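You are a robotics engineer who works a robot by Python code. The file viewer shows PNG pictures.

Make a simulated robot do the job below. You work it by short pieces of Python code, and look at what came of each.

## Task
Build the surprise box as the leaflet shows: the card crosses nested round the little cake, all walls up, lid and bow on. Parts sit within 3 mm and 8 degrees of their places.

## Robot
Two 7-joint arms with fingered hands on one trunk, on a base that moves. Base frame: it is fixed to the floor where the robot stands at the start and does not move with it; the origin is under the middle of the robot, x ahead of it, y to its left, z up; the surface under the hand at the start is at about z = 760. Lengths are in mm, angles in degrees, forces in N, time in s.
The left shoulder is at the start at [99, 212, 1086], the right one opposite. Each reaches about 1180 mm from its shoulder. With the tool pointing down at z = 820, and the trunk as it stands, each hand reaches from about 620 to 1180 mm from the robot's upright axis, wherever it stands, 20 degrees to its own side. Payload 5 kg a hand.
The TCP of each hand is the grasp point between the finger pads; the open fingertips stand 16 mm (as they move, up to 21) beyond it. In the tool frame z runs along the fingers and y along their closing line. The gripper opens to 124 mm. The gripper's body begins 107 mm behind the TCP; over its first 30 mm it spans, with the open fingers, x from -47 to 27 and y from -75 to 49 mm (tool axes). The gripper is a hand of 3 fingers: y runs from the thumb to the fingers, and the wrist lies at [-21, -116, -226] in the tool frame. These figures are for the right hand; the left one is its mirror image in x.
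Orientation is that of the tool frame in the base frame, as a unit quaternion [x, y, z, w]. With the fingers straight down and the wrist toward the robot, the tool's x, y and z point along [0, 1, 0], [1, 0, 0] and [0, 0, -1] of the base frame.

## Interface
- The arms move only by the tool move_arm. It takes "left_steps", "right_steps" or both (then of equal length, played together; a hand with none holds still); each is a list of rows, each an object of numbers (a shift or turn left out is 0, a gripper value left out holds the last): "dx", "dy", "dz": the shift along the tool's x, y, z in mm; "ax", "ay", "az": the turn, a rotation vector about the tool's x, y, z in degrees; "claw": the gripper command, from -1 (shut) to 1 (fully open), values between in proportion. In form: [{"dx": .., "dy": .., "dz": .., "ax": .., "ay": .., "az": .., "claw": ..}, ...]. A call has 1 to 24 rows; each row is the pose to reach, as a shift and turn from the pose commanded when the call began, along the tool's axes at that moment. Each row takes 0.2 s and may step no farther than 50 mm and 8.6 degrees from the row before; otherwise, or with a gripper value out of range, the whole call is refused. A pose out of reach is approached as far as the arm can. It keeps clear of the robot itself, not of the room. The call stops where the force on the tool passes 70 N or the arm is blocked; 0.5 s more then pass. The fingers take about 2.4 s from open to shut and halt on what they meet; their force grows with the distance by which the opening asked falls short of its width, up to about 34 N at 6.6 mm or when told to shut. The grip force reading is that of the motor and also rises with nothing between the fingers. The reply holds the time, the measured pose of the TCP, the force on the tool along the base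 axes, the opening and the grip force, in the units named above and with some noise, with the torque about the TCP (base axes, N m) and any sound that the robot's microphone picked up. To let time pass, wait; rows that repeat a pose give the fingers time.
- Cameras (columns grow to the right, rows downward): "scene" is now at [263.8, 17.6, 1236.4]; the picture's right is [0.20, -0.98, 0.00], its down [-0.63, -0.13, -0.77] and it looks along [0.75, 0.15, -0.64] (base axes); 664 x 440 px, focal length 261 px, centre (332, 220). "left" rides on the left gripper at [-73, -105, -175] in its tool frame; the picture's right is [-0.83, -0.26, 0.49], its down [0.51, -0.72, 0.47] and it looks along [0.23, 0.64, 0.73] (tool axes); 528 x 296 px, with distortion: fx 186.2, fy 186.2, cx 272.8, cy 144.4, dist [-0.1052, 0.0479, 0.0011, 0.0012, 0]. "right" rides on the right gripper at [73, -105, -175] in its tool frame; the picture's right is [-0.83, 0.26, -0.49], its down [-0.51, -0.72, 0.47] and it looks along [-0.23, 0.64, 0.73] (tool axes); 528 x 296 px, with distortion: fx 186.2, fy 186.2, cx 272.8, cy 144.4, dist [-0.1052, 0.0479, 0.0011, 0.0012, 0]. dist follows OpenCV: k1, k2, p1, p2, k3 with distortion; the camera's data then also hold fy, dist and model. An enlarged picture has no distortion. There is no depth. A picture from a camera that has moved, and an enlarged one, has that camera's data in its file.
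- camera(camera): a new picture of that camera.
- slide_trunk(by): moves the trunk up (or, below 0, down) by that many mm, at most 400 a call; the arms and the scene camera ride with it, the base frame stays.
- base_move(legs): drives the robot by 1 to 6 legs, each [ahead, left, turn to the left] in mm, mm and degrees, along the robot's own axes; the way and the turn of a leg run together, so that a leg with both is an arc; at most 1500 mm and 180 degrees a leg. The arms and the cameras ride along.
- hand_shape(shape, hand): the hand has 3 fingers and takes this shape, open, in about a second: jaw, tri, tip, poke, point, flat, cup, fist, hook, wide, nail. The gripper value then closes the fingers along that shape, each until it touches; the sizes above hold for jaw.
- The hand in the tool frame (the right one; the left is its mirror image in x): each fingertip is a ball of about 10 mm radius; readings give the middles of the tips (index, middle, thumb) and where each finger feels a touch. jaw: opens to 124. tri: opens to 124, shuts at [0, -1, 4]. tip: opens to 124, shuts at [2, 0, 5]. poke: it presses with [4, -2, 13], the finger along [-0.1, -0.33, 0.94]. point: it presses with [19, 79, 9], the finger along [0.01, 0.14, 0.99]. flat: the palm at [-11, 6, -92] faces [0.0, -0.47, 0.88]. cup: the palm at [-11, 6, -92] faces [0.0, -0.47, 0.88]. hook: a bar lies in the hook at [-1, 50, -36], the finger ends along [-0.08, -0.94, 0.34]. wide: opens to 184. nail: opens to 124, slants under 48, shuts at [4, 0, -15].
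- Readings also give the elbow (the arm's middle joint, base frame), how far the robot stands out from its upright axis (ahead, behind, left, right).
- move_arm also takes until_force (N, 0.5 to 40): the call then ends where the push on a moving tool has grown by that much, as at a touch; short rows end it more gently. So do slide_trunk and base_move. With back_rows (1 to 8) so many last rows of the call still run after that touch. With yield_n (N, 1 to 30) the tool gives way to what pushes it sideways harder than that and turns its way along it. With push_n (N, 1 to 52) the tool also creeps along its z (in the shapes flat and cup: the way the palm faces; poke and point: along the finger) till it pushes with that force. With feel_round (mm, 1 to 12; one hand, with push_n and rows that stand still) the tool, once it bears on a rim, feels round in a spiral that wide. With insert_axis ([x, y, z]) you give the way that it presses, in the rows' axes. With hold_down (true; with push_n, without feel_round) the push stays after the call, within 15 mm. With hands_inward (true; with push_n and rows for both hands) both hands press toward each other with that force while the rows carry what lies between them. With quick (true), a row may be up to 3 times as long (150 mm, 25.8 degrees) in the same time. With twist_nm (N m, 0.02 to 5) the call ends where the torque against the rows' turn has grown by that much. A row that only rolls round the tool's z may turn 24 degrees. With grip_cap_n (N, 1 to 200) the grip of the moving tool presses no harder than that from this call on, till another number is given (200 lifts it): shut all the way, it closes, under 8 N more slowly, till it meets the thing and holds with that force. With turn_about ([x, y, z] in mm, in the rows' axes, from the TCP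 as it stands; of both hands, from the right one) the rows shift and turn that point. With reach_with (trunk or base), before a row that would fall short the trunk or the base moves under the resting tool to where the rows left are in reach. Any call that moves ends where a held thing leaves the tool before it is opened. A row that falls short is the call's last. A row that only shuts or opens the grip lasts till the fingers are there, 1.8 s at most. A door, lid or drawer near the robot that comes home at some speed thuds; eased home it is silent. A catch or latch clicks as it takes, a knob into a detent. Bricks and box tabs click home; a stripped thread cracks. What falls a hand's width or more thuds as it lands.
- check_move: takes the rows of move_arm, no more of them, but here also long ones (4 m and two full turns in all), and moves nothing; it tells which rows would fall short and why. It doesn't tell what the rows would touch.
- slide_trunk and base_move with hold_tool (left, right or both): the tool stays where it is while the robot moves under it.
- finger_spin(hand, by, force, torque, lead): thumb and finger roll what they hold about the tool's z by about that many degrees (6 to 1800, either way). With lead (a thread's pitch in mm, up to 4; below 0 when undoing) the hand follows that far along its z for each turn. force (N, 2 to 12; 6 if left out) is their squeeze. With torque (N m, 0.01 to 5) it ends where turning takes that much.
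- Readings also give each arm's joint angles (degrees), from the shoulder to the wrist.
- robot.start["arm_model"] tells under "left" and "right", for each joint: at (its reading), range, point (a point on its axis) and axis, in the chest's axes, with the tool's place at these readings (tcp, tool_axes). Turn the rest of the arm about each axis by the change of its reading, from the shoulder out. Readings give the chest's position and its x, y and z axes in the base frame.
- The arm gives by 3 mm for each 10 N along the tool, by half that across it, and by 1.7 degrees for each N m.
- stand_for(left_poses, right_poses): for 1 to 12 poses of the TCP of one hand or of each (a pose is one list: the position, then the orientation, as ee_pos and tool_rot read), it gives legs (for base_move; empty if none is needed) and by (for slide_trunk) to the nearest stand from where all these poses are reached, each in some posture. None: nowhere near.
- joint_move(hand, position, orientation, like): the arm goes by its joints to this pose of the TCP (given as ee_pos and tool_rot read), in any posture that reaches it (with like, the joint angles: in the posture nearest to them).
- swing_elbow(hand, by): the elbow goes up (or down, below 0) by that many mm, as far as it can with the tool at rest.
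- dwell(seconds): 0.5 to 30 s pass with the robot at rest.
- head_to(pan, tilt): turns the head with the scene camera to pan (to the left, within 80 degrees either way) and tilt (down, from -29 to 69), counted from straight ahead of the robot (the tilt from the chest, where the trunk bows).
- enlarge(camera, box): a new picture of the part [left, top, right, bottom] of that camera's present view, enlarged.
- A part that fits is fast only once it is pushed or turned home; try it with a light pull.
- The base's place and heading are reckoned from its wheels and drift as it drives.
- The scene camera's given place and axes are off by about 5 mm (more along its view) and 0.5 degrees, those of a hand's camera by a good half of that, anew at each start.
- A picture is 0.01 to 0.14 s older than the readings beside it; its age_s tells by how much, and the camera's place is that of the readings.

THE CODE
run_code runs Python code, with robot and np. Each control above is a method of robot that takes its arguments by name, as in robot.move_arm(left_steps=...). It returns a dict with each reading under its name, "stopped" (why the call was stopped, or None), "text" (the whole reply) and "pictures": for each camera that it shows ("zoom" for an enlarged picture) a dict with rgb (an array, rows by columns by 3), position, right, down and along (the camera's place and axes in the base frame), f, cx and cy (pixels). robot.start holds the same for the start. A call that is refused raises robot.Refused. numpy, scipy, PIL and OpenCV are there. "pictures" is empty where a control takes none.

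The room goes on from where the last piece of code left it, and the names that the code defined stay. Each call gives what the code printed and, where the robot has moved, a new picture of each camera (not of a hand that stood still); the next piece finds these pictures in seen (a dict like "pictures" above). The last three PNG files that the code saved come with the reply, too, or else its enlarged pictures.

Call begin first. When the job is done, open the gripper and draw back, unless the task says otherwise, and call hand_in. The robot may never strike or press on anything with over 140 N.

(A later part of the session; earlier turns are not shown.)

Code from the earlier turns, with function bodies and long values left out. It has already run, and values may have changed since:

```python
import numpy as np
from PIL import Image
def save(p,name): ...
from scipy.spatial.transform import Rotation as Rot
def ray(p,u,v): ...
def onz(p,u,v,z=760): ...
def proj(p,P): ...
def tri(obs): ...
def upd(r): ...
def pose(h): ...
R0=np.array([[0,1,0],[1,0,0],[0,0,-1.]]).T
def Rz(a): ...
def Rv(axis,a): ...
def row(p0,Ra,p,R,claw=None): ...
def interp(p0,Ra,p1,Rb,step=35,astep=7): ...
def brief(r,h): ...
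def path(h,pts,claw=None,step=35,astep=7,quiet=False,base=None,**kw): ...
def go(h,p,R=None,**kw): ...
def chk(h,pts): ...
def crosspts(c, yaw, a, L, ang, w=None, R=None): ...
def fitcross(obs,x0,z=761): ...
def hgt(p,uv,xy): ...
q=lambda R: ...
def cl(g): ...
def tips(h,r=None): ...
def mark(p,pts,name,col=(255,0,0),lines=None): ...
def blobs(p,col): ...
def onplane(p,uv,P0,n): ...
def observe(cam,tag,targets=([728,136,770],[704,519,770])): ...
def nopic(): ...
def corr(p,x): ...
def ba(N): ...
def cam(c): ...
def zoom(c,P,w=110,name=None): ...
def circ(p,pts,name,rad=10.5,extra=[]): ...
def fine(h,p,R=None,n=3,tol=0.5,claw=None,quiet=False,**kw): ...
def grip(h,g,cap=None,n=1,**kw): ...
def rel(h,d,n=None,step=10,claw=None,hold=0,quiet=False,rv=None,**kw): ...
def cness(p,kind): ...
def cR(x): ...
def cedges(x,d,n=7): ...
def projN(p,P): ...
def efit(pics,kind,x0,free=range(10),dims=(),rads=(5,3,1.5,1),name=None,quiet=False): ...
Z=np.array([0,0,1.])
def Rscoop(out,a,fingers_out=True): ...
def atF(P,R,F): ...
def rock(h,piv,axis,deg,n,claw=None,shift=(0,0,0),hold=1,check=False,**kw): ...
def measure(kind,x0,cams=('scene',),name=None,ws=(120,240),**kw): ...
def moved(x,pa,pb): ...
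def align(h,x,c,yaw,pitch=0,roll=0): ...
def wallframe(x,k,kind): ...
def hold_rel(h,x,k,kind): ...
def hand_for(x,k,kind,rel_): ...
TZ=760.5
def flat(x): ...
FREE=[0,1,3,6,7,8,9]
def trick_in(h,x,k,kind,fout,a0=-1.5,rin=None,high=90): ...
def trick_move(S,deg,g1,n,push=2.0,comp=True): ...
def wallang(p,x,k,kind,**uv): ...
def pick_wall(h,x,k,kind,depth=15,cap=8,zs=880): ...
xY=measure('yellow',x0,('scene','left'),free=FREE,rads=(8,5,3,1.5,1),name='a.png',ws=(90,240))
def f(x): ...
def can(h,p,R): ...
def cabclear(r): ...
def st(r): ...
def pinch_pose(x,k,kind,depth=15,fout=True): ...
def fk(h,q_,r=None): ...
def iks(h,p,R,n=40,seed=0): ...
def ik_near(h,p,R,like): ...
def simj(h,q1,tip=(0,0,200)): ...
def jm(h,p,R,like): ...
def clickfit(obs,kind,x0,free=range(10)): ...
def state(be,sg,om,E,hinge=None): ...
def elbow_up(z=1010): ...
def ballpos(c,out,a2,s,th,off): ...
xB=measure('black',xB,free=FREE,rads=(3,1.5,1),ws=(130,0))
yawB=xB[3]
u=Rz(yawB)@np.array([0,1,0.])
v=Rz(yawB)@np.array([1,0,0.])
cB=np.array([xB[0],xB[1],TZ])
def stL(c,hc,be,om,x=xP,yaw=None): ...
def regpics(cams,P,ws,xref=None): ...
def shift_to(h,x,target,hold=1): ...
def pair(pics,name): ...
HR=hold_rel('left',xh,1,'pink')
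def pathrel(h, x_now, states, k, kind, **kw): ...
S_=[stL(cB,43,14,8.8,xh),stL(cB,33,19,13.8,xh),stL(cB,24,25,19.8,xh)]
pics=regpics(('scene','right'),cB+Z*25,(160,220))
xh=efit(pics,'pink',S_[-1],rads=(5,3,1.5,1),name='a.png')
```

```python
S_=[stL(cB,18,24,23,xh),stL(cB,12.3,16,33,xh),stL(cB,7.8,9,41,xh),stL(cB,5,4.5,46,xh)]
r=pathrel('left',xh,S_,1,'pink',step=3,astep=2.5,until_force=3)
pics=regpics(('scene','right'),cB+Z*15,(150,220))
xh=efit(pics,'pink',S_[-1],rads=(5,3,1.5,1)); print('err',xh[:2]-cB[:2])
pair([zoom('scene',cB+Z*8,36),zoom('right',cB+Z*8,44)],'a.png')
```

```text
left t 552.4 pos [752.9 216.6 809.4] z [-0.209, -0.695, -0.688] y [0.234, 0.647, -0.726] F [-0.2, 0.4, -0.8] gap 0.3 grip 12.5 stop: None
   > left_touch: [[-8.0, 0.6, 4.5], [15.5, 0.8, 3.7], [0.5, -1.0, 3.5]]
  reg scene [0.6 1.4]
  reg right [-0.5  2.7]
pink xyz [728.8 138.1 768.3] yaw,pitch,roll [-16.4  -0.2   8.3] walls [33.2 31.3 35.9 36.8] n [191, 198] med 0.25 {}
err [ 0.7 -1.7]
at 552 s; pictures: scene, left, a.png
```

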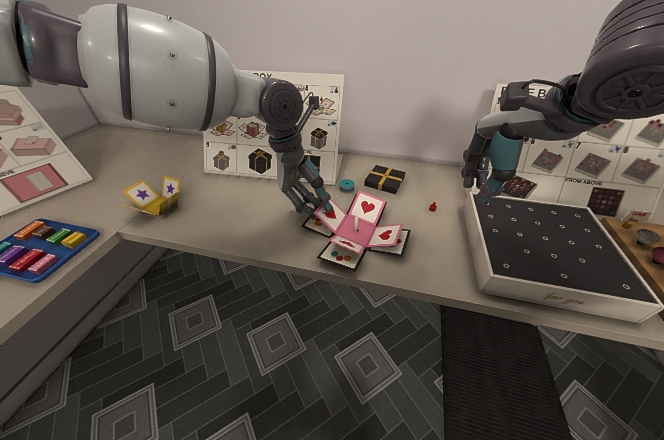

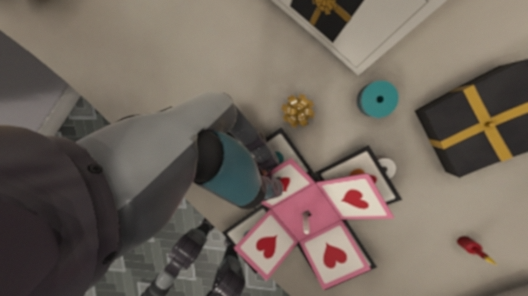

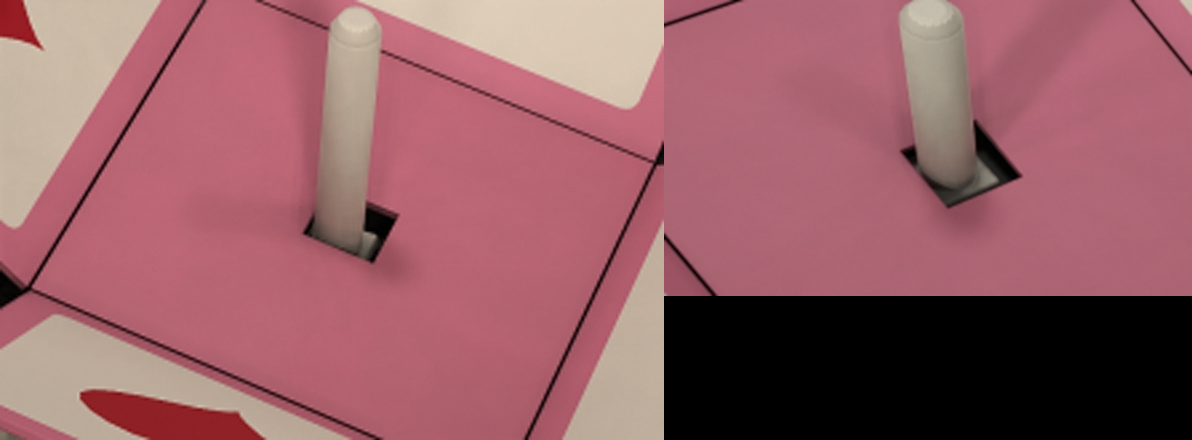

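```python
def updB():
    global xB,cB,yawB,u,v
    xB=measure('black',xB,free=FREE,rads=(3,1.5,1),ws=(140,0)); yawB=xB[3]; u=Rz(yawB)@np.array([0,1,0.]); v=Rz(yawB)@np.array([1,0,0.]); cB=np.array([xB[0],xB[1],TZ])
def look_seat(x0,kind='pink',name='a.png'):
    updB(); pics=regpics(('scene','right'),cB+Z*15,(150,220))
    x=efit(pics,kind,x0,rads=(4,2,1)); e=x[:3]-cB; print('err v,u,h',round(e@v,1),round(e@u,1),round(e[2],1),'dyaw',round(x[3]-yawB,1))
    pair([zoom('scene',cB+Z*8,36),zoom('right',cB+Z*8,44)],name); return x
updB(); pics=regpics(('scene','right'),cB+Z*15,(150,220)); xh=efit(pics,'pink',xh,rads=(3,1.5,1))
S_=[stL(cB,6.5,6.5,43,xh),stL(cB,4.5,3.5,46,xh),stL(cB,4.5,3.5,46,xh)]
r=pathrel('left',xh,S_,1,'pink',step=2,astep=2)
xh=look_seat(S_[-1])
```

```text
black xyz [727.8 138.4 761.5] yaw,pitch,roll [-16.2   0.    0. ] walls [15.6  8.5 13.7 13. ] n [84] med 0.13 {}
  reg scene [-0. -0.]
  reg right [-0.8  1.4]
pink xyz [728.6 136.7 768. ] yaw,pitch,roll [-16.4  -0.3   8.4] walls [33.3 31.3 35.9 37. ] n [192, 197] med 0.24 {}
left t 553.7 pos [749.9 215.3 809.8] z [-0.191, -0.621, -0.76] y [0.249, 0.719, -0.649] F [0.1, 0.3, 0.8] gap 0.3 grip 11.7 stop: None
   > left_touch: [[-8.5, 1.0, 4.1], [14.9, -0.2, 4.0], [1.0, -0.8, 3.4]]
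black xyz [728.3 138.4 761.5] yaw,pitch,roll [-16.1   0.    0. ] walls [14.   8.1 13.4 12.2] n [73] med 0.11 {}
  reg scene [-0.  -0.1]
  reg right [-0.5  1.5]
pink xyz [727.6 138.1 765.3] yaw,pitch,roll [-16.1  -0.2   4.8] walls [33.6 41.  35.8 37. ] n [191, 199] med 0.23 {}
err v,u,h -0.6 -0.5 4.8 dyaw -0.0
at 554 s; pictures: scene, left, a.png
```

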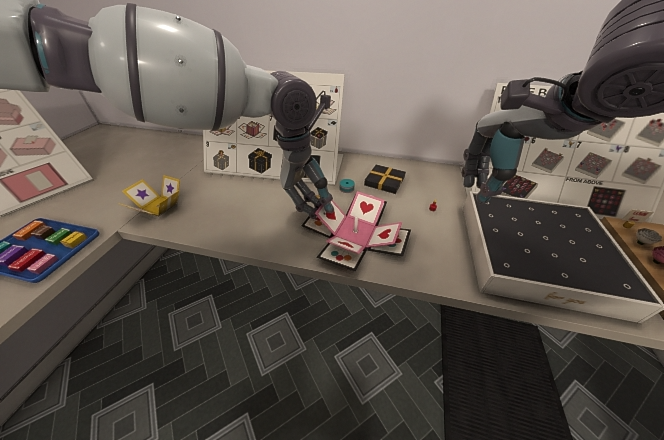

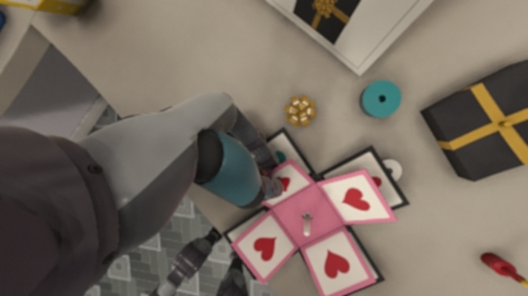

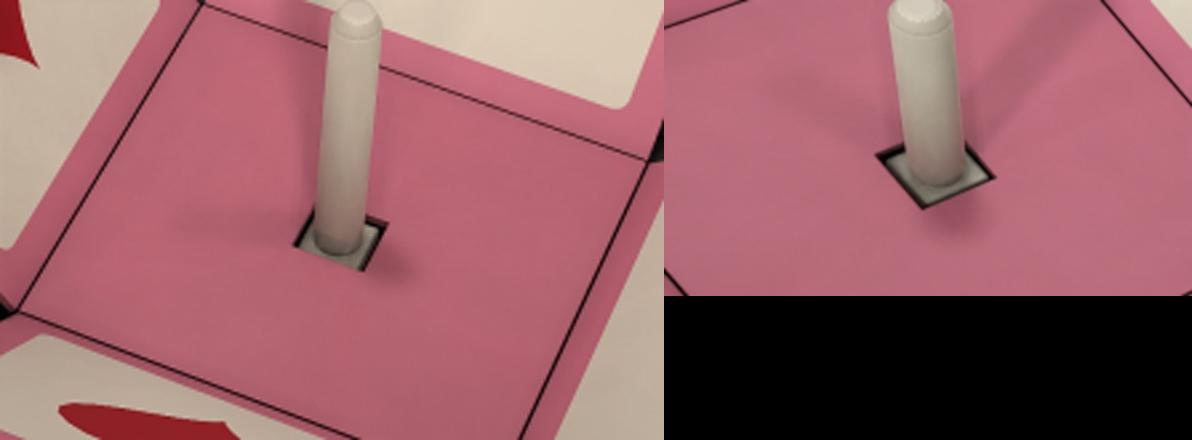

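```python
S_=[stL(cB,3.2,2.3,47,xh),stL(cB,1.5,-0.5,48,xh),stL(cB,1.5,-0.5,48,xh)]
r=pathrel('left',xh,S_,1,'pink',step=2,astep=2)
xh=look_seat(S_[-1])
```

```text
left t 554.9 pos [749.7 212.9 803.5] z [-0.185, -0.59, -0.786] y [0.255, 0.743, -0.618] F [-0.1, -0.4, 1.0] gap 0.3 grip 12.1 stop: None
   > left_touch: [[-8.1, 1.0, 2.5], [15.3, -0.2, 4.1], [0.4, -0.8, 4.1]]
black xyz [727.9 138.2 761.5] yaw,pitch,roll [-16.   0.   0.] walls [13.   8.5 13.5 12.3] n [70] med 0.11 {}
  reg scene [-0. -0.]
  reg right [-0.9  1.6]
pink xyz [727.2 137.5 762.5] yaw,pitch,roll [-16.1  -0.2   0.2] walls [33.5 45.6 35.8 37. ] n [190, 198] med 0.24 {}
err v,u,h -0.5 -0.9 2.0 dyaw -0.2
at 555 s; pictures: scene, left, a.png
```

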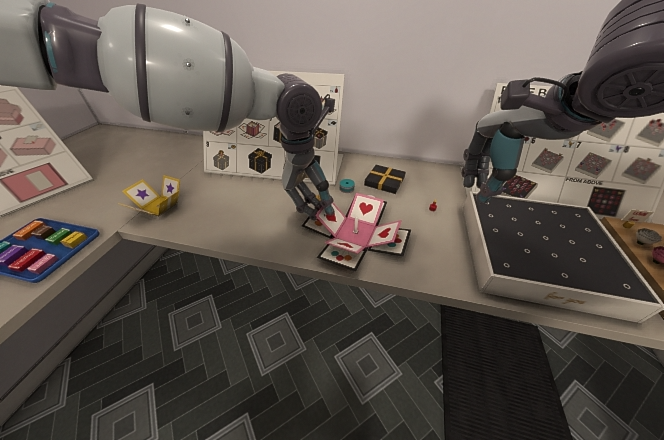

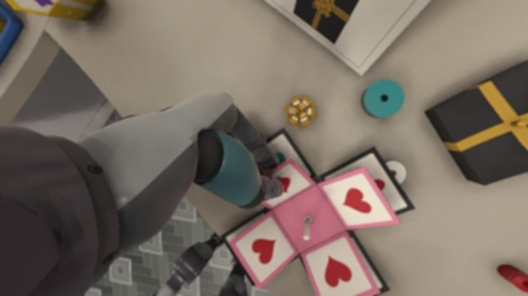

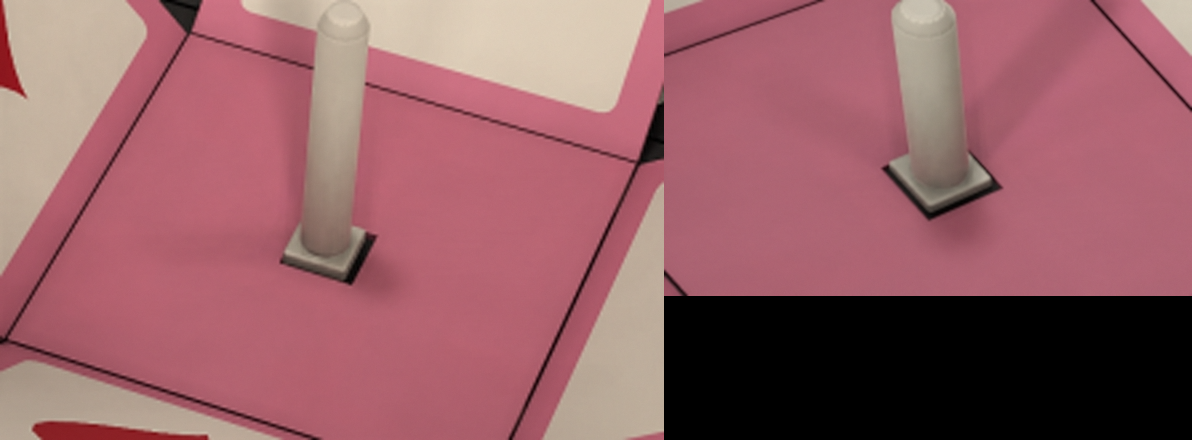

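```python
r=grip('left',14,cap=200)
o,W=wallframe(xh,1,'pink'); r=rel('left',W[:,0]*40,step=6); r=rel('left',u*30+Z*60,step=15)
xPn=look_seat(xh,name='a.png')
upd(robot.head_to(pan=25,tilt=40))
r=go('left',[770,735,900],Rscoop(u,36),step=25,astep=6,claw=cl(26)); print(r['left_elbow'])
x0=xY.copy(); x0[:2]+=[1,6]
xY=measure('yellow',x0,('left',),free=FREE,rads=(8,5,3,1.5,1),name='b.png',ws=(90,240))
```

```text
left t 556.3 pos [749.6 212.6 803.1] z [-0.185, -0.59, -0.786] y [0.255, 0.743, -0.618] F [0.2, 0.5, -0.3] gap 15.4 grip 0.0 stop: None
left t 558.1 pos [756.9 239.1 832.8] z [-0.186, -0.59, -0.786] y [0.257, 0.742, -0.618] F [0.1, 0.2, 0.5] gap 14.8 grip 0.1 stop: None
left t 559.5 pos [763.8 268.2 891.3] z [-0.182, -0.591, -0.786] y [0.254, 0.744, -0.618] F [0.7, 0.3, 0.0] gap 14.8 grip 0.1 stop: None
black xyz [727.7 137.1 761.5] yaw,pitch,roll [-15.8   0.    0. ] walls [13.1  8.6 13.6 12.3] n [87] med 0.1 {}
  reg scene [-0.1  0. ]
  reg right [-0.8  1.6]
pink xyz [727.2 136.5 762.4] yaw,pitch,roll [-16.1  -0.3   0.2] walls [33.5 45.  35.9 36.9] n [200, 206] med 0.26 {}
err v,u,h -0.3 -0.7 1.9 dyaw -0.3
left t 564.9 pos [770.4 736.1 901.6] z [-0.16, -0.569, -0.807] y [0.216, 0.777, -0.591] F [0.2, 0.4, -0.6] gap 26.1 grip 0.0 stop: None
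[319.8, 753.8, 1168.5]
yellow xyz [758.4 671.2 761.5] yaw,pitch,roll [-15.7   0.    0. ] walls [55.8 53.2 53.3 56. ] n [191] med 0.25 {}
at 565 s; pictures: scene, left, a.png, b.png
```

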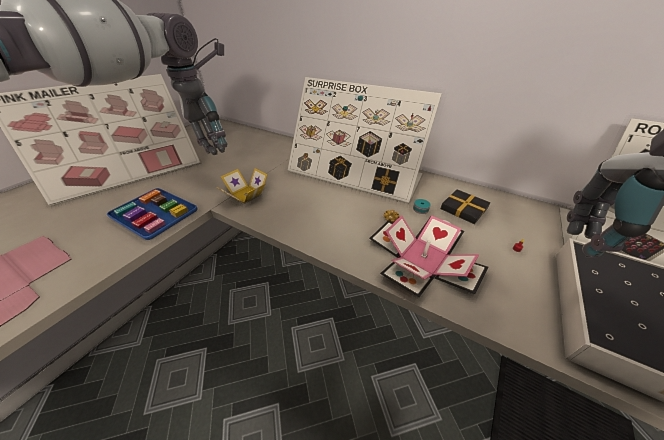

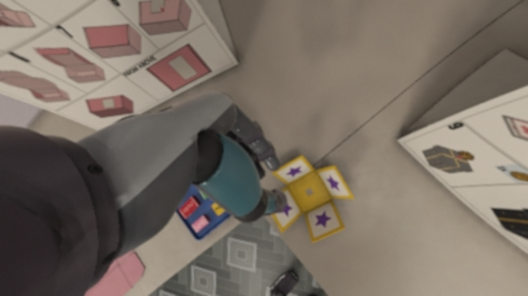

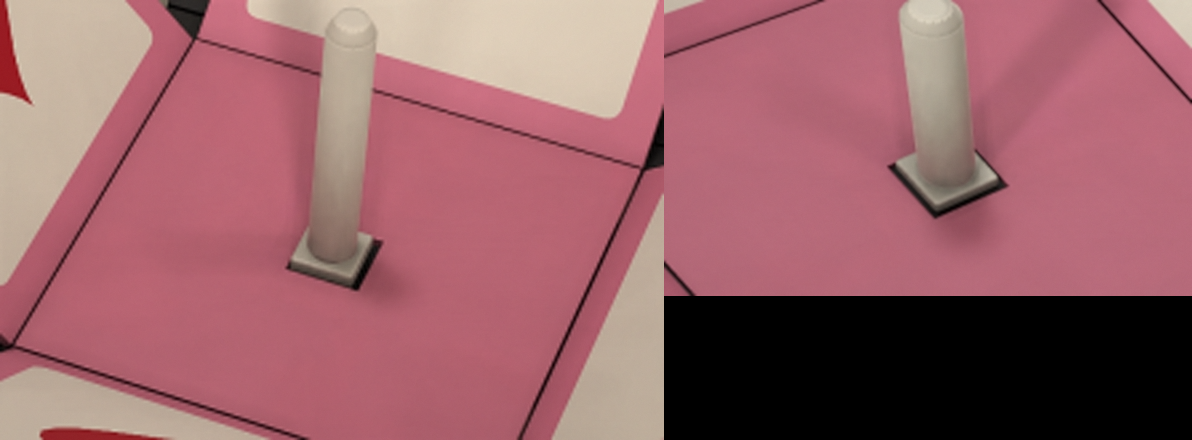

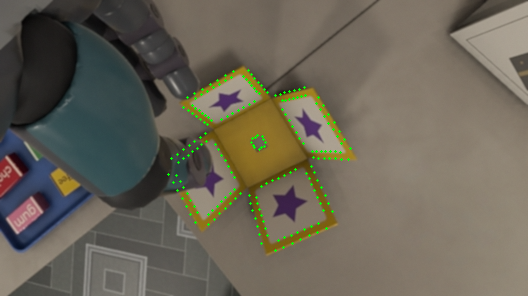

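```python
r=pick_wall('left',xY,1,'yellow',depth=14,cap=10)
xh=measure('yellow',xY,('left',),free=[0,1,3,4,5,7],rads=(5,3,1.5,1),ws=(90,240))
c0=np.array([xh[0],xh[1],TZ])
r=pathrel('left',xh,[stL(c0,0.3,0,70,xh)],1,'yellow',step=3,astep=3)
x0=stL(c0,1,0,68,xh); xh=measure('yellow',x0,('left',),free=[0,1,3,4,5,7],rads=(5,3,1.5,1),ws=(90,240))
om=xh[7]+xh[5]
S_=[stL(c0,30,0,om,xh),stL(c0-u*60,85,0,om,xh),stL(cB+u*120,90,0,om,xh),stL(cB+u*20,80,0,om,xh)]
r=pathrel('left',xh,S_,1,'yellow',step=15,astep=3); print(r['left_elbow'],r['left_joint angles'])
upd(robot.head_to(pan=3,tilt=42))
pics=regpics(('scene','right'),cB+Z*50,(170,230))
xh=efit(pics,'yellow',S_[-1],rads=(10,6,3,1.5,1),name='a.png')
```

```text
left t 570.0 pos [775.1 729.7 803.6] z [-0.172, -0.579, -0.797] y [0.22, 0.766, -0.604] F [0.2, 0.0, -0.7] gap 26.2 grip 0.1 stop: None
left t 571.6 pos [775.1 729.8 803.5] z [-0.172, -0.579, -0.797] y [0.22, 0.766, -0.604] F [0.4, 0.4, -0.5] gap 0.0 grip 10.3 stop: None
   > left_touch: [[-7.2, -0.9, 5.4], [14.9, 1.6, 4.3], [-0.8, -2.6, 3.8]]
yellow xyz [757.  666.9 761.5] yaw,pitch,roll [-19.4  -4.3   0.3] walls [ 55.8 228.7  53.3  56. ] n [154] med 0.2 {}
left t 576.9 pos [771.2 721.8 796.8] z [-0.308, -0.92, -0.241] y [0.058, 0.235, -0.97] F [4.1, 14.4, 53.2] gap 0.0 grip 10.0 stop: None
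   > left_touch: [[-11.3, -0.3, 6.3], [15.4, 46.8, -33.9], [1.4, -8.1, 4.6]]
   > left hand out of reach, approached as far as the arm can: row 2 (row 2: the arm is stretched; short by 5.0 mm and 5.0 degrees)
yellow xyz [760.7 665.3 761.5] yaw,pitch,roll [-15.3  -7.2  -6.1] walls [55.8 82.2 53.3 56. ] n [19] med 0.12 {}
left t 581.1 pos [752.9 484.4 806.8] z [-0.313, -0.934, -0.174] y [0.027, 0.174, -0.984] F [0.2, 4.4, 15.0] gap 0.0 grip 9.6 stop: None
   > left_touch: [[-9.4, -1.6, 5.3], [15.5, 53.6, -34.9], [-0.5, -3.5, 2.3]]
[386.0, 725.2, 1101.1] [-41.2, 121.8, 57.0, 72.9, 146.4, -81.7, 72.2]
  reg scene [-0.1  0.1]
  reg right [-1.9  0. ]
yellow xyz [733.5 181.4 818.7] yaw,pitch,roll [-43.9  -5.3  23.3] walls [ 75.2 101.5  88.8  56. ] n [14, 13] med 0.36 {}
at 582 s; pictures: scene, left, a.png
```

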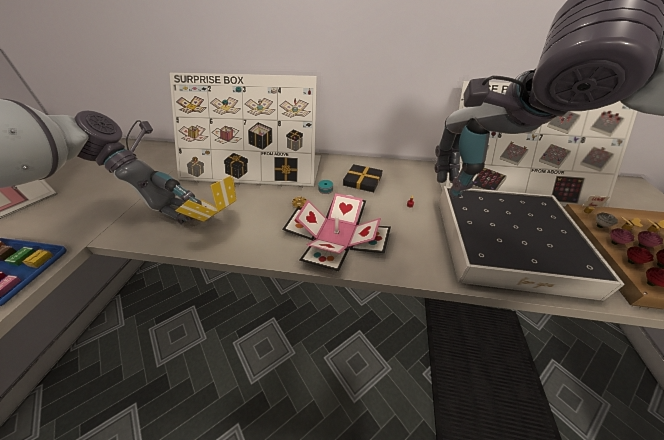

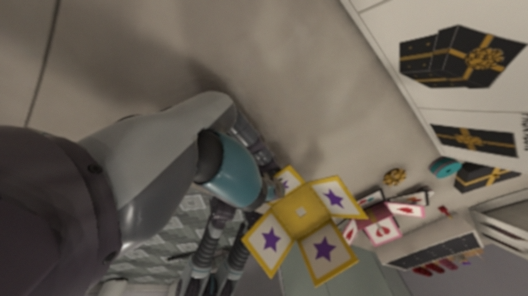

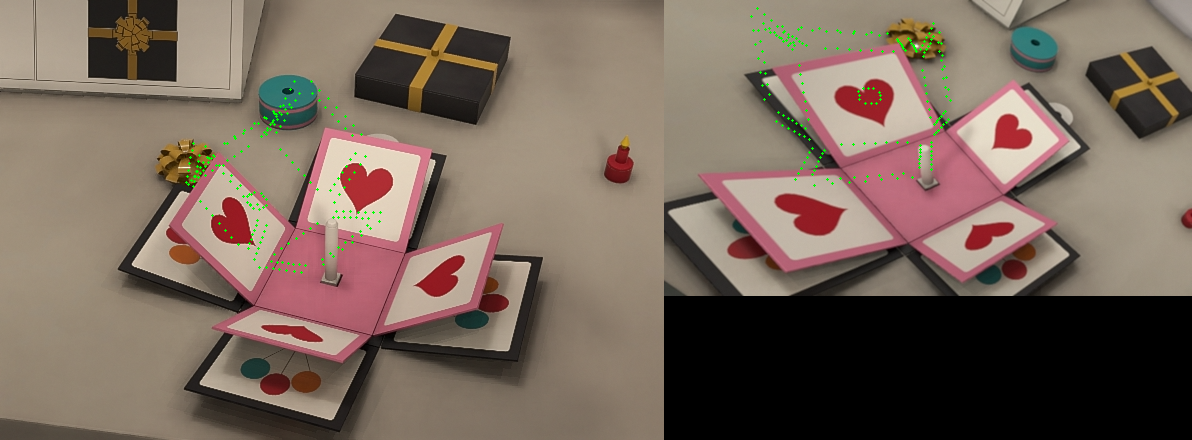

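```python
r=rel('left',Z*70,step=10)
r=go('left',[760,470,880],Rscoop(u,30),step=10,astep=5,until_force=8); print(r['left_elbow'],r['left_joint angles'])
def pathrel(h,x_now,states,k,kind,maxrot=35,**kw):
    HR=hold_rel(h,x_now,k,kind)
    assert HR[1][2,0]<-0.93 and abs(HR[0][0])<12 and abs(HR[0][1])<20 and 35<HR[0][2]<80, ('bad hold',HR)
    pts=[hand_for(x,k,kind,HR) for x in states]; R=pose(h)[1]
    assert max(np.degrees(Rot.from_matrix(R.T@b).magnitude()) for a,b in pts)<maxrot,'large turn'
    kw.setdefault('until_force',6)
    return path(h,pts,**kw)
upd(robot.head_to(pan=20,tilt=40))
p,R=pose('left'); zs=zoom('scene',p+R[:,2]*50,130,'a.png'); zl=zoom('left',p+R[:,2]*60-u*20,240,'b.png')
```

```text
left t 584.4 pos [750.5 484.4 872.5] z [-0.314, -0.938, -0.15] y [0.02, 0.151, -0.988] F [-0.2, 0.1, -0.7] gap 0.0 grip 10.0 stop: None
   > left_touch: [[-7.7, -1.3, 5.1], [14.8, -2.5, 3.4], [-1.7, -2.8, 3.6]]
left t 587.2 pos [760.2 469.8 881. ] z [-0.134, -0.484, -0.865] y [0.239, 0.831, -0.503] F [0.8, 0.4, -0.6] gap 0.0 grip 9.8 stop: None
   > left_touch: [[-9.8, -1.0, 5.4], [15.4, -2.5, 2.7], [-1.5, -3.0, 3.0]]
[368.2, 701.9, 1232.3] [-16.1, 126.6, 46.6, 98.1, 103.0, -77.7, 109.9]
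at 588 s; pictures: scene, left, a.png, b.png
```

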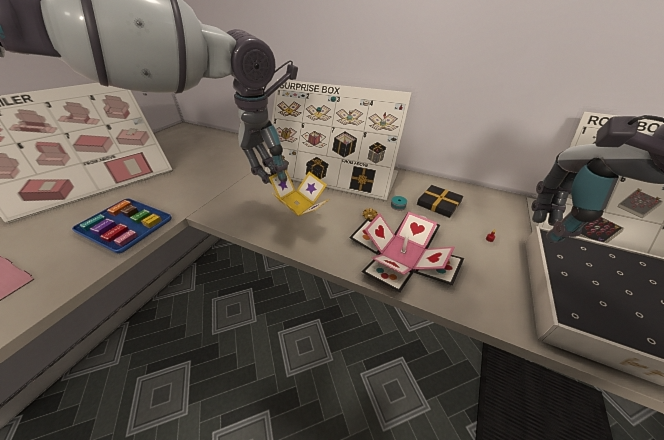

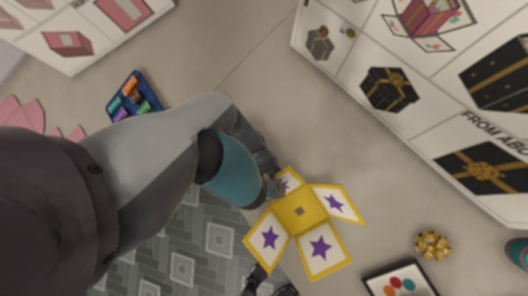

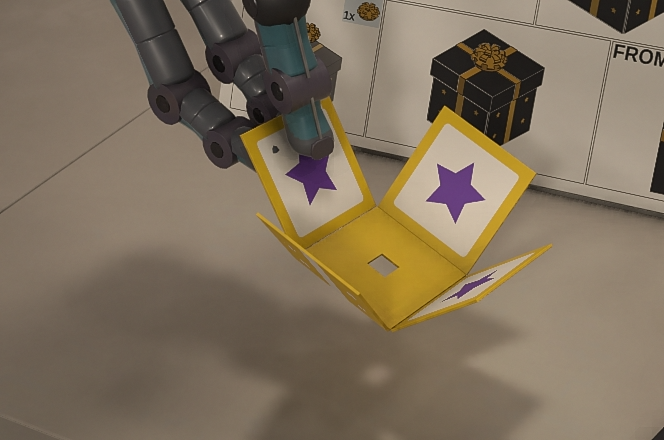

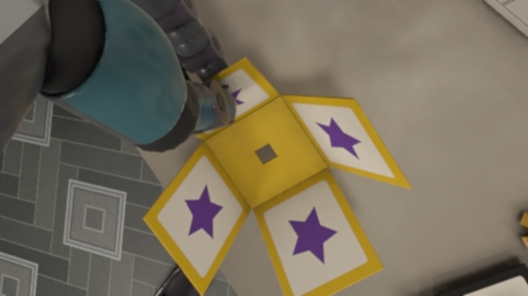

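```python
x0=list(p+R[:,2]*52-u*30)+[-16,0,10,55,50,53,56]
xh=clickfit([(zs,dict(b1=(377,206),b0=(467,274),b3=(390,331),b2=(305,250),w0b=(446,106),w0a=(535,173),w3b=(553,244),w3a=(476,302),w2b=(360,294),w2a=(256,212),w1b=(240,136),c=(383,264))),(zl,dict(b1=(282,96),b0=(328,168),b3=(253,208),b2=(204,141),w0b=(356,97),w0a=(410,188),w3b=(383,267),w2a=(143,219),w1a=(246,58),c=(266,153)))],'yellow',x0)
xh=efit([zs,zl],'yellow',xh,rads=(2,1),name='a.png'); print(hold_rel('left',xh,1,'yellow'))
```

```text
click [742.1 414.3 825.  -13.8   5.   19.1  55.   42.7  52.5  55.7] 9.2
yellow xyz [742.  414.6 824.8] yaw,pitch,roll [-13.8   4.8  19. ] walls [55.3 43.3 52.2 56.1] n [165, 178] med 0.2 {}
(array([ 2.7, -1.6, 54.6]), array([[-0.1,  1. , -0.1],
       [-0. , -0.1, -1. ],
       [-1. , -0.1,  0. ]]))
at 588 s; pictures: a.png
```

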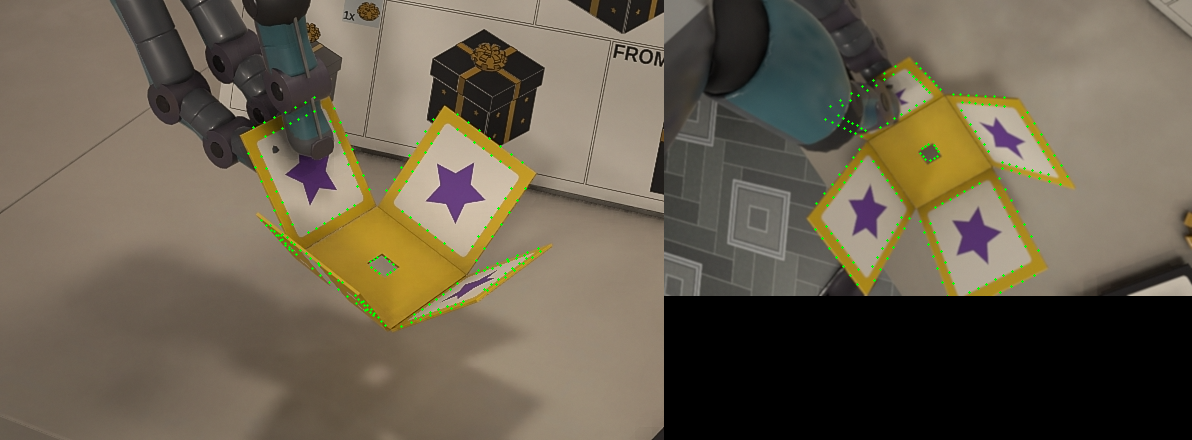

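```python
c0=np.array([745,400,TZ])
S_=[stL(c0,25,12,55,xh),stL(c0,7,10,56,xh),stL(c0,3,4,63,xh),stL(c0,0.3,0,72,xh),stL(c0,0.3,0,72,xh)]
r=pathrel('left',xh,S_,1,'yellow',step=5,astep=3)
xh=measure('yellow',stL(c0,1,0,70,xh),('scene','left'),rads=(5,3,1.5,1),ws=(130,240),name='a.png')
```

```text
left t 593.0 pos [759.  449.8 810.7] z [-0.041, -0.344, -0.938] y [0.327, 0.882, -0.338] F [-0.1, 0.8, 0.3] gap 0.0 grip 9.9 stop: None
   > left_touch: [[-9.0, -0.5, 5.1], [14.5, -3.1, 1.3], [-0.9, -2.7, 3.6]]
yellow xyz [743.4 396.1 761. ] yaw,pitch,roll [-16.2   0.1   3. ] walls [55.1 63.9 52.5 56. ] n [158, 177] med 0.25 {}
at 593 s; pictures: scene, left, a.png
```

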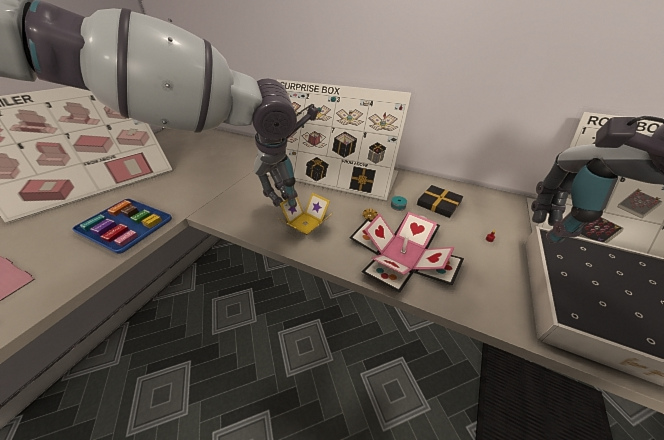

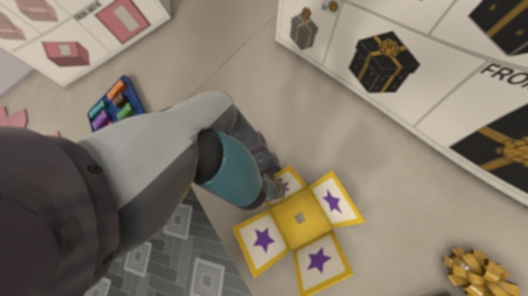

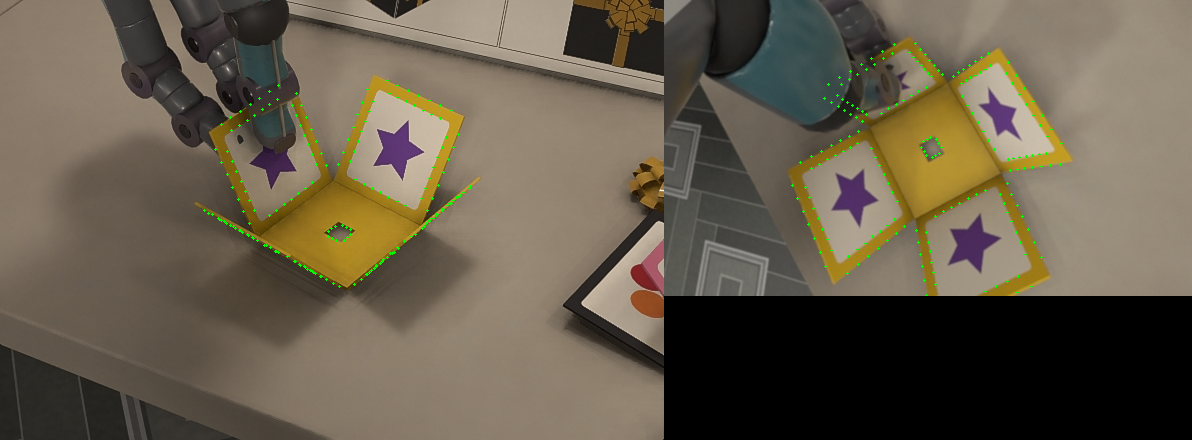

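```python
c0=np.array([xh[0],xh[1],TZ])
r=pathrel('left',xh,[stL(c0,-1,0,71,xh)]*2,1,'yellow',step=2,astep=2)
xh=measure('yellow',stL(c0,0.5,0,69,xh),('scene','left'),rads=(3,1.5,1),ws=(130,240))
om=xh[5]+xh[7]
S_=[stL(c0,4,0,om,xh),stL(c0,12,0,om,xh),stL(c0-u*5,40,0,om,xh),stL(c0-u*30,72,0,om,xh),stL(c0-u*70,82,0,om,xh),stL(cB+u*40,82,0,om,xh),stL(cB+u*10,76,0,om,xh),stL(cB,68,0,om,xh)]
r=pathrel('left',xh,S_,1,'yellow',step=5,astep=3); print(r['left_elbow'],r['left_joint angles'])
upd(robot.head_to(pan=3,tilt=42))
pics=regpics(('scene','right'),cB+Z*45,(170,230))
xh=efit(pics,'yellow',S_[-1],rads=(8,5,3,1.5,1),name='a.png'); print('err',xh[:2]-cB[:2])
```

```text
left t 594.1 pos [755.8 445.9 811.1] z [-0.019, -0.28, -0.96] y [0.326, 0.906, -0.271] F [1.0, -0.6, 0.9] gap 0.0 grip 9.8 stop: None
   > left_touch: [[-8.7, -1.4, 4.3], [14.6, -2.7, 1.6], [-1.2, -2.6, 4.4]]
yellow xyz [743.5 396.6 759.4] yaw,pitch,roll [-15.5  -0.3   0.7] walls [55.  70.6 52.2 55.3] n [150, 183] med 0.21 {}
left t 610.5 pos [742.4 188.6 878.3] z [-0.026, -0.283, -0.959] y [0.325, 0.905, -0.275] F [-0.9, 0.3, -0.3] gap 0.0 grip 9.8 stop: None
   > left_touch: [[-8.6, -0.7, 5.0], [14.2, -3.9, 1.8], [-1.0, -2.8, 3.8]]
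[520.3, 567.6, 1120.5] [-46.2, 146.8, 88.4, 105.7, 80.3, -105.1, 142.6]
  reg scene [-0.1  0. ]
  reg right [-0.2 -0.3]
yellow xyz [727.9 144.7 815.4] yaw,pitch,roll [-13.6   2.4  24.4] walls [56.2 50.2 51.5 84.7] n [109, 150] med 0.25 {}
err [0.2 7.6]
at 612 s; pictures: scene, left, a.png
```

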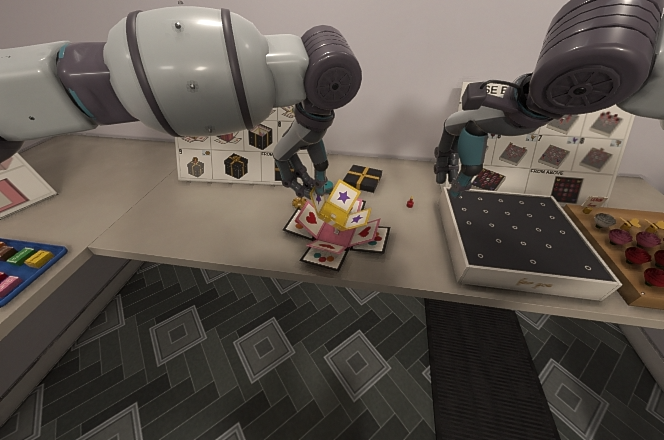

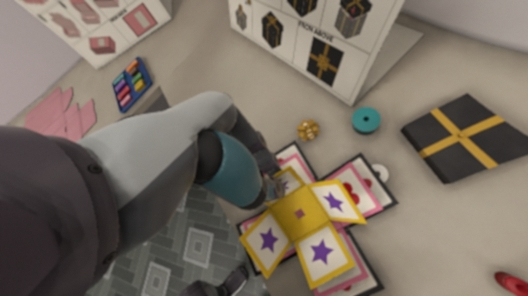

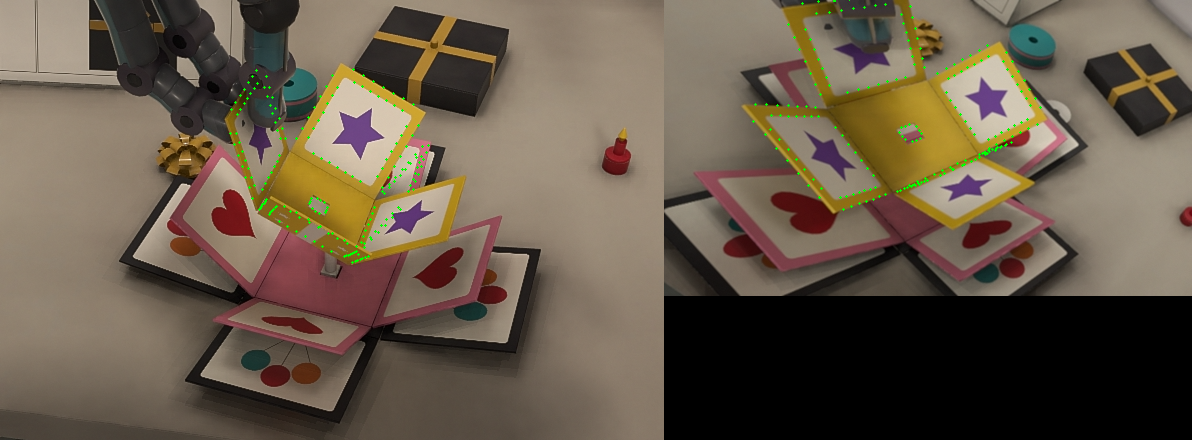

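```python
x0=xh.copy(); x0[9]=56
pics=regpics(('scene','right','left'),cB+Z*50,(170,230,240))
xh=efit(pics,'yellow',x0,rads=(3,1.5,1),name='a.png'); print('err',xh[:2]-cB[:2])
HR=hold_rel('left',xh,1,'yellow'); print(HR[0],np.round(HR[1],2))
for om in (72,66,60):
    print(om,[can('left',*hand_for(stL(cB,hc,be,om,xh),1,'yellow',HR)) for hc,be in ((53,10),(3,0))])
```

```text
reg scene [-0.1  0. ]
  reg right [-0.2 -0.3]
  reg left [-1.7  1.2]
yellow xyz [728.2 145.2 815.1] yaw,pitch,roll [-13.9   1.9  25.2] walls [55.4 50.1 53.2 55.9] n [155, 189, 184] med 0.32 {}
err [0.5 8.1]
[ 4.6 -3.4 53.2] [[-0.1  1.  -0.1]
 [-0.  -0.1 -1. ]
 [-1.  -0.1  0. ]]
72 ['every row is in reach', 'every row is in reach']
66 ['every row is in reach', 'every row is in reach']
60 ['every row is in reach', 'every row is in reach']
at 612 s; pictures: scene, a.png
```

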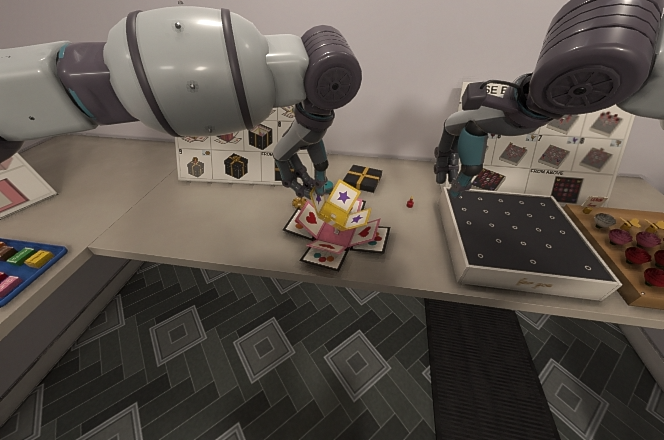

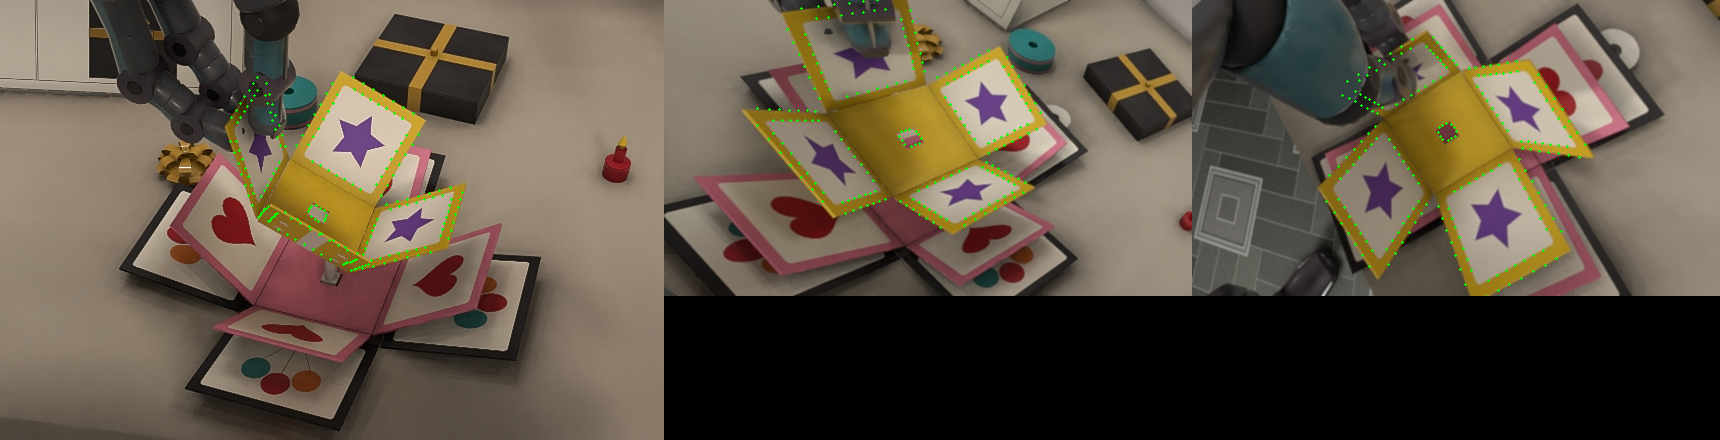

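```python
S_=[stL(cB+u*8,53.3,17,72,xh),stL(cB+u*8,52,10,68,xh),stL(cB+u*8,52,10,68,xh)]
r=pathrel('left',xh,S_,1,'yellow',step=2,astep=2)
pics=regpics(('scene','right','left'),cB+Z*45,(170,230,240))
xh=efit(pics,'yellow',S_[-1],rads=(6,3,1.5,1)); print('err',xh[:2]-cB[:2])
om=xh[5]+xh[7]; hinge_h=xh[2]-TZ+30.4*np.sin(np.radians(xh[5]))
be=13; hc=hinge_h-30.4*np.sin(np.radians(be))
r=pathrel('left',xh,[stL(cB,hc,be,om,xh)]*2,1,'yellow',step=2,astep=2)
pics=regpics(('scene','right','left'),cB+Z*45,(170,230,240))
xh=efit(pics,'yellow',stL(cB,hc,be,om,xh),rads=(6,3,1.5,1)); print('err',xh[:2]-cB[:2])
pair([zoom('left',xh[:3],70),zoom('right',xh[:3],50)],'a.png')
```

```text
left t 613.9 pos [745.3 194.9 864.2] z [-0.033, -0.406, -0.913] y [0.357, 0.849, -0.39] F [-0.5, -0.1, -0.6] gap 0.0 grip 9.7 stop: None
   > left_touch: [[-8.8, -1.6, 5.9], [13.5, -4.1, 2.2], [-1.5, -3.0, 4.1]]
  reg scene [-0.3 -0.7]
  reg right [-0.7 -1. ]
  reg left [-0.6 -0.9]
yellow xyz [729.3 139.3 810.2] yaw,pitch,roll [-15.8  -0.1  15.1] walls [55.2 50.5 53.4 56. ] n [150, 187, 187] med 0.28 {}
err [1.7 2.2]
left t 614.7 pos [744.6 191.4 865.4] z [-0.033, -0.406, -0.913] y [0.357, 0.849, -0.39] F [0.2, 0.1, 0.8] gap 0.0 grip 10.4 stop: None
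   > left_touch: [[-9.7, -0.6, 4.8], [14.0, -4.2, 1.6], [-1.7, -2.9, 4.1]]
  reg scene [-0.3 -0.8]
  reg right [-0.5 -1.2]
  reg left [-0.5 -0.4]
yellow xyz [728.7 138.7 809. ] yaw,pitch,roll [-15.6  -0.2  16.2] walls [55.4 50.4 53.4 55.9] n [150, 189, 186] med 0.26 {}
err [1.1 1.6]
at 615 s; pictures: scene, left, a.png
```

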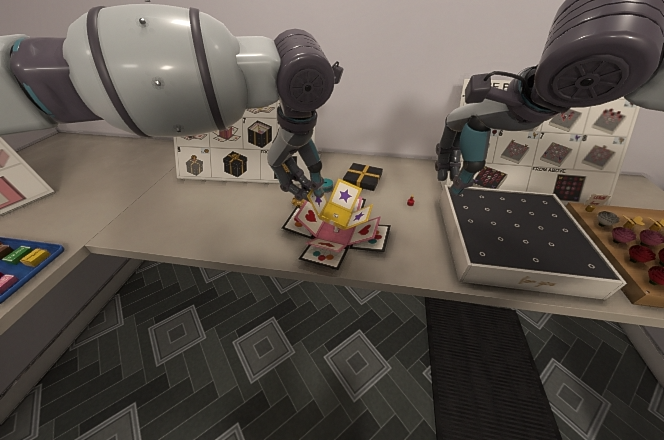

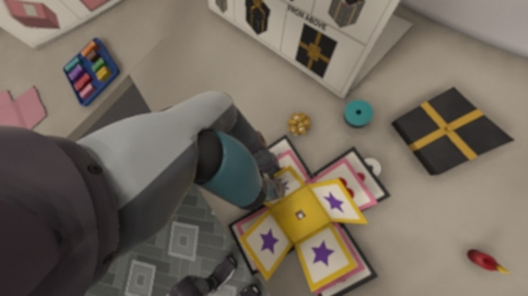

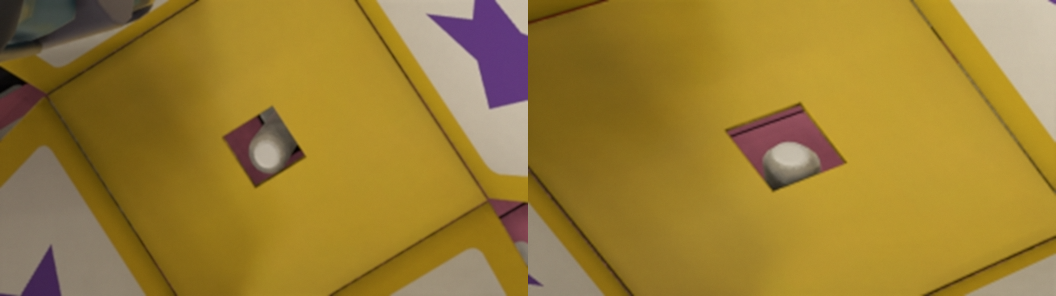

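```python
be=xh[5]; om=xh[5]+xh[7]
r=pathrel('left',xh,[stL(cB,45,be,om,xh),stL(cB,38,be,om,xh)],1,'yellow',step=2,astep=2)
pics=regpics(('scene','right','left'),cB+Z*40,(170,230,240))
xh=efit(pics,'yellow',stL(cB,38,be,om,xh),rads=(6,3,1.5,1)); print('err',xh[:2]-cB[:2])
if abs(xh[5]-be)<4:
    r=pathrel('left',xh,[stL(cB,25,be,om+1,xh),stL(cB,11.5,be,om+2,xh)],1,'yellow',step=3,astep=2)
    updB(); pics=regpics(('scene','right','left'),cB+Z*25,(170,230,240))
    xh=efit(pics,'yellow',stL(cB,11.5,be,om+2,xh),rads=(6,3,1.5,1),name='a.png'); print('err',xh[:2]-cB[:2])
```

```text
left t 616.4 pos [744.  189.8 856.9] z [-0.042, -0.406, -0.913] y [0.353, 0.849, -0.394] F [-0.2, -0.4, 0.0] gap 0.0 grip 9.6 stop: None
   > left_touch: [[-8.5, -0.9, 4.7], [14.1, -4.6, 2.1], [-1.3, -2.9, 3.3]]
  reg scene [-0.2 -0.8]
  reg right [-0.5 -1.2]
  reg left [-0.1 -0.2]
yellow xyz [727.8 138.7 798.5] yaw,pitch,roll [-15.7   0.8  17.9] walls [55.3 49.3 52.1 55.9] n [147, 191, 183] med 0.32 {}
err [0.1 1.6]
left t 618.9 pos [741.  188.1 828.8] z [-0.025, -0.387, -0.922] y [0.37, 0.853, -0.368] F [-0.7, 0.0, 0.1] gap 0.0 grip 10.3 stop: None
   > left_touch: [[-8.6, -1.0, 5.3], [14.1, -4.4, 2.0], [-1.6, -3.1, 4.0]]
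black xyz [728.2 137.9 761.5] yaw,pitch,roll [-15.9   0.    0. ] walls [13.1  8.2 13.4 11.9] n [82] med 0.08 {}
  reg scene [-0.1 -0. ]
  reg right [-0.1 -0.4]
  reg left [-0.5 -0.1]
yellow xyz [726.6 136.8 771.1] yaw,pitch,roll [-16.   -0.4  16.1] walls [55.3 52.3 51.7 55.6] n [156, 189, 180] med 0.29 {}
err [-1.6 -1.1]
at 619 s; pictures: scene, left, a.png
```

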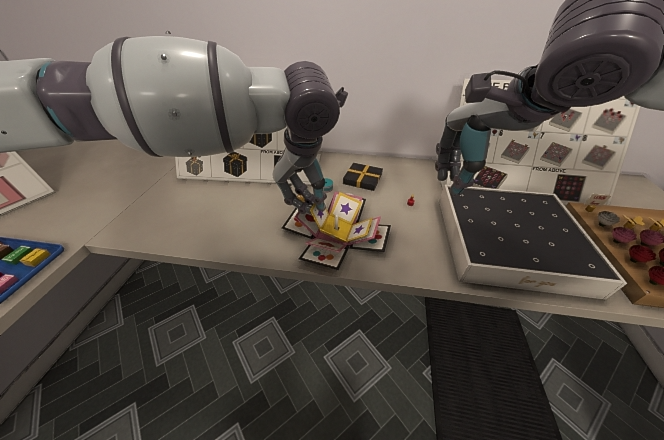

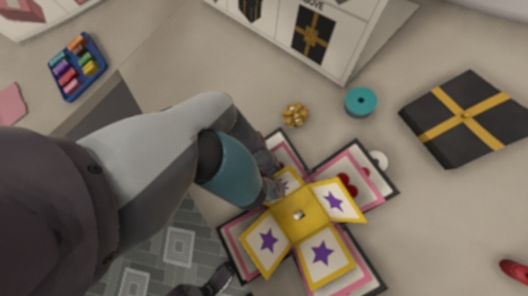

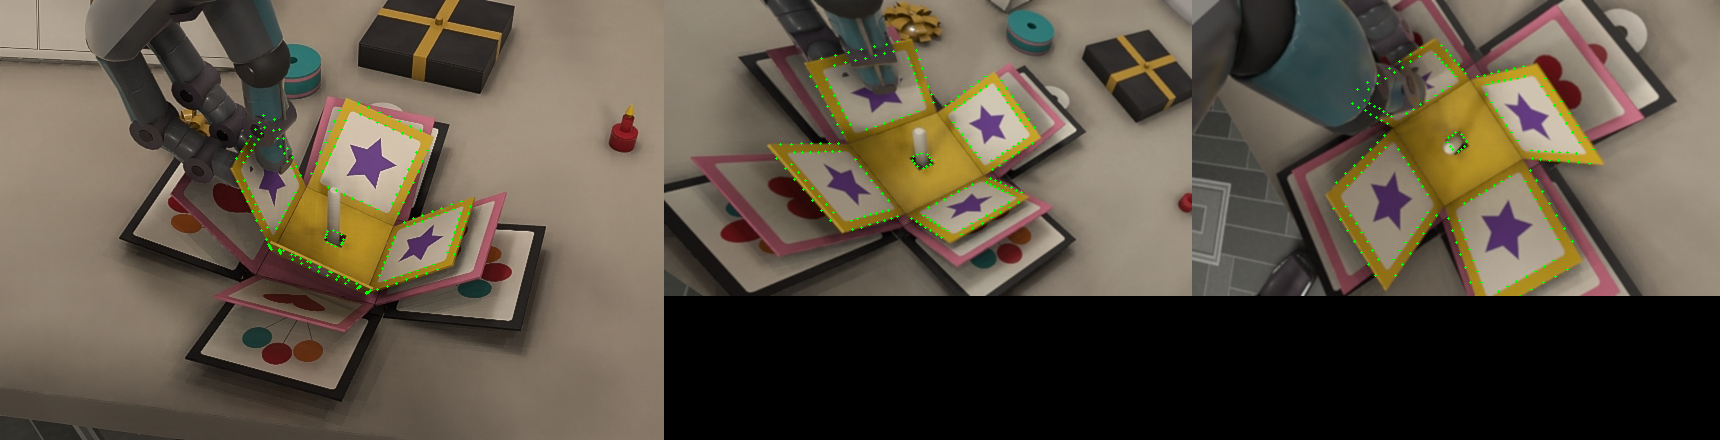

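```python
def look_seat(x0,kind,name='a.png'):
    updB(); pics=regpics(('scene','right','left'),cB+Z*20,(150,220,230))
    x=efit(pics,kind,x0,rads=(4,2,1)); e=x[:3]-cB; print('err v,u,h',round(e@v,1),round(e@u,1),round(e[2],1),'dyaw',round(x[3]-yawB,1))
    pair([zoom('left',cB+Z*8,50),zoom('right',cB+Z*8,44)],name); return x
S_=[stL(cB,8,11,69,xh),stL(cB,5.3,5.5,70,xh),stL(cB,5.3,5.5,70,xh)]
r=pathrel('left',xh,S_,1,'yellow',step=2,astep=2)
xh=look_seat(S_[-1],'yellow')
```

```text
left t 620.5 pos [744.3 187.7 817. ] z [-0.021, -0.359, -0.933] y [0.368, 0.865, -0.341] F [0.1, -0.8, 0.2] gap 0.0 grip 10.0 stop: None
   > left_touch: [[-8.7, -1.0, 5.0], [14.6, -4.2, 2.3], [-1.0, -3.1, 4.0]]
black xyz [728.3 138.  761.5] yaw,pitch,roll [-15.9   0.    0. ] walls [13.2  8.1 13.3 11.8] n [88] med 0.1 {}
  reg scene [-0.  0.]
  reg right [-0.  -0.4]
  reg left [-1.   0.3]
yellow xyz [729.4 137.  766.1] yaw,pitch,roll [-16.   -0.2   6.7] walls [55.4 61.9 53.  55.8] n [148, 187, 174] med 0.27 {}
err v,u,h 1.3 -0.7 5.6 dyaw -0.1
at 621 s; pictures: scene, left, a.png
```

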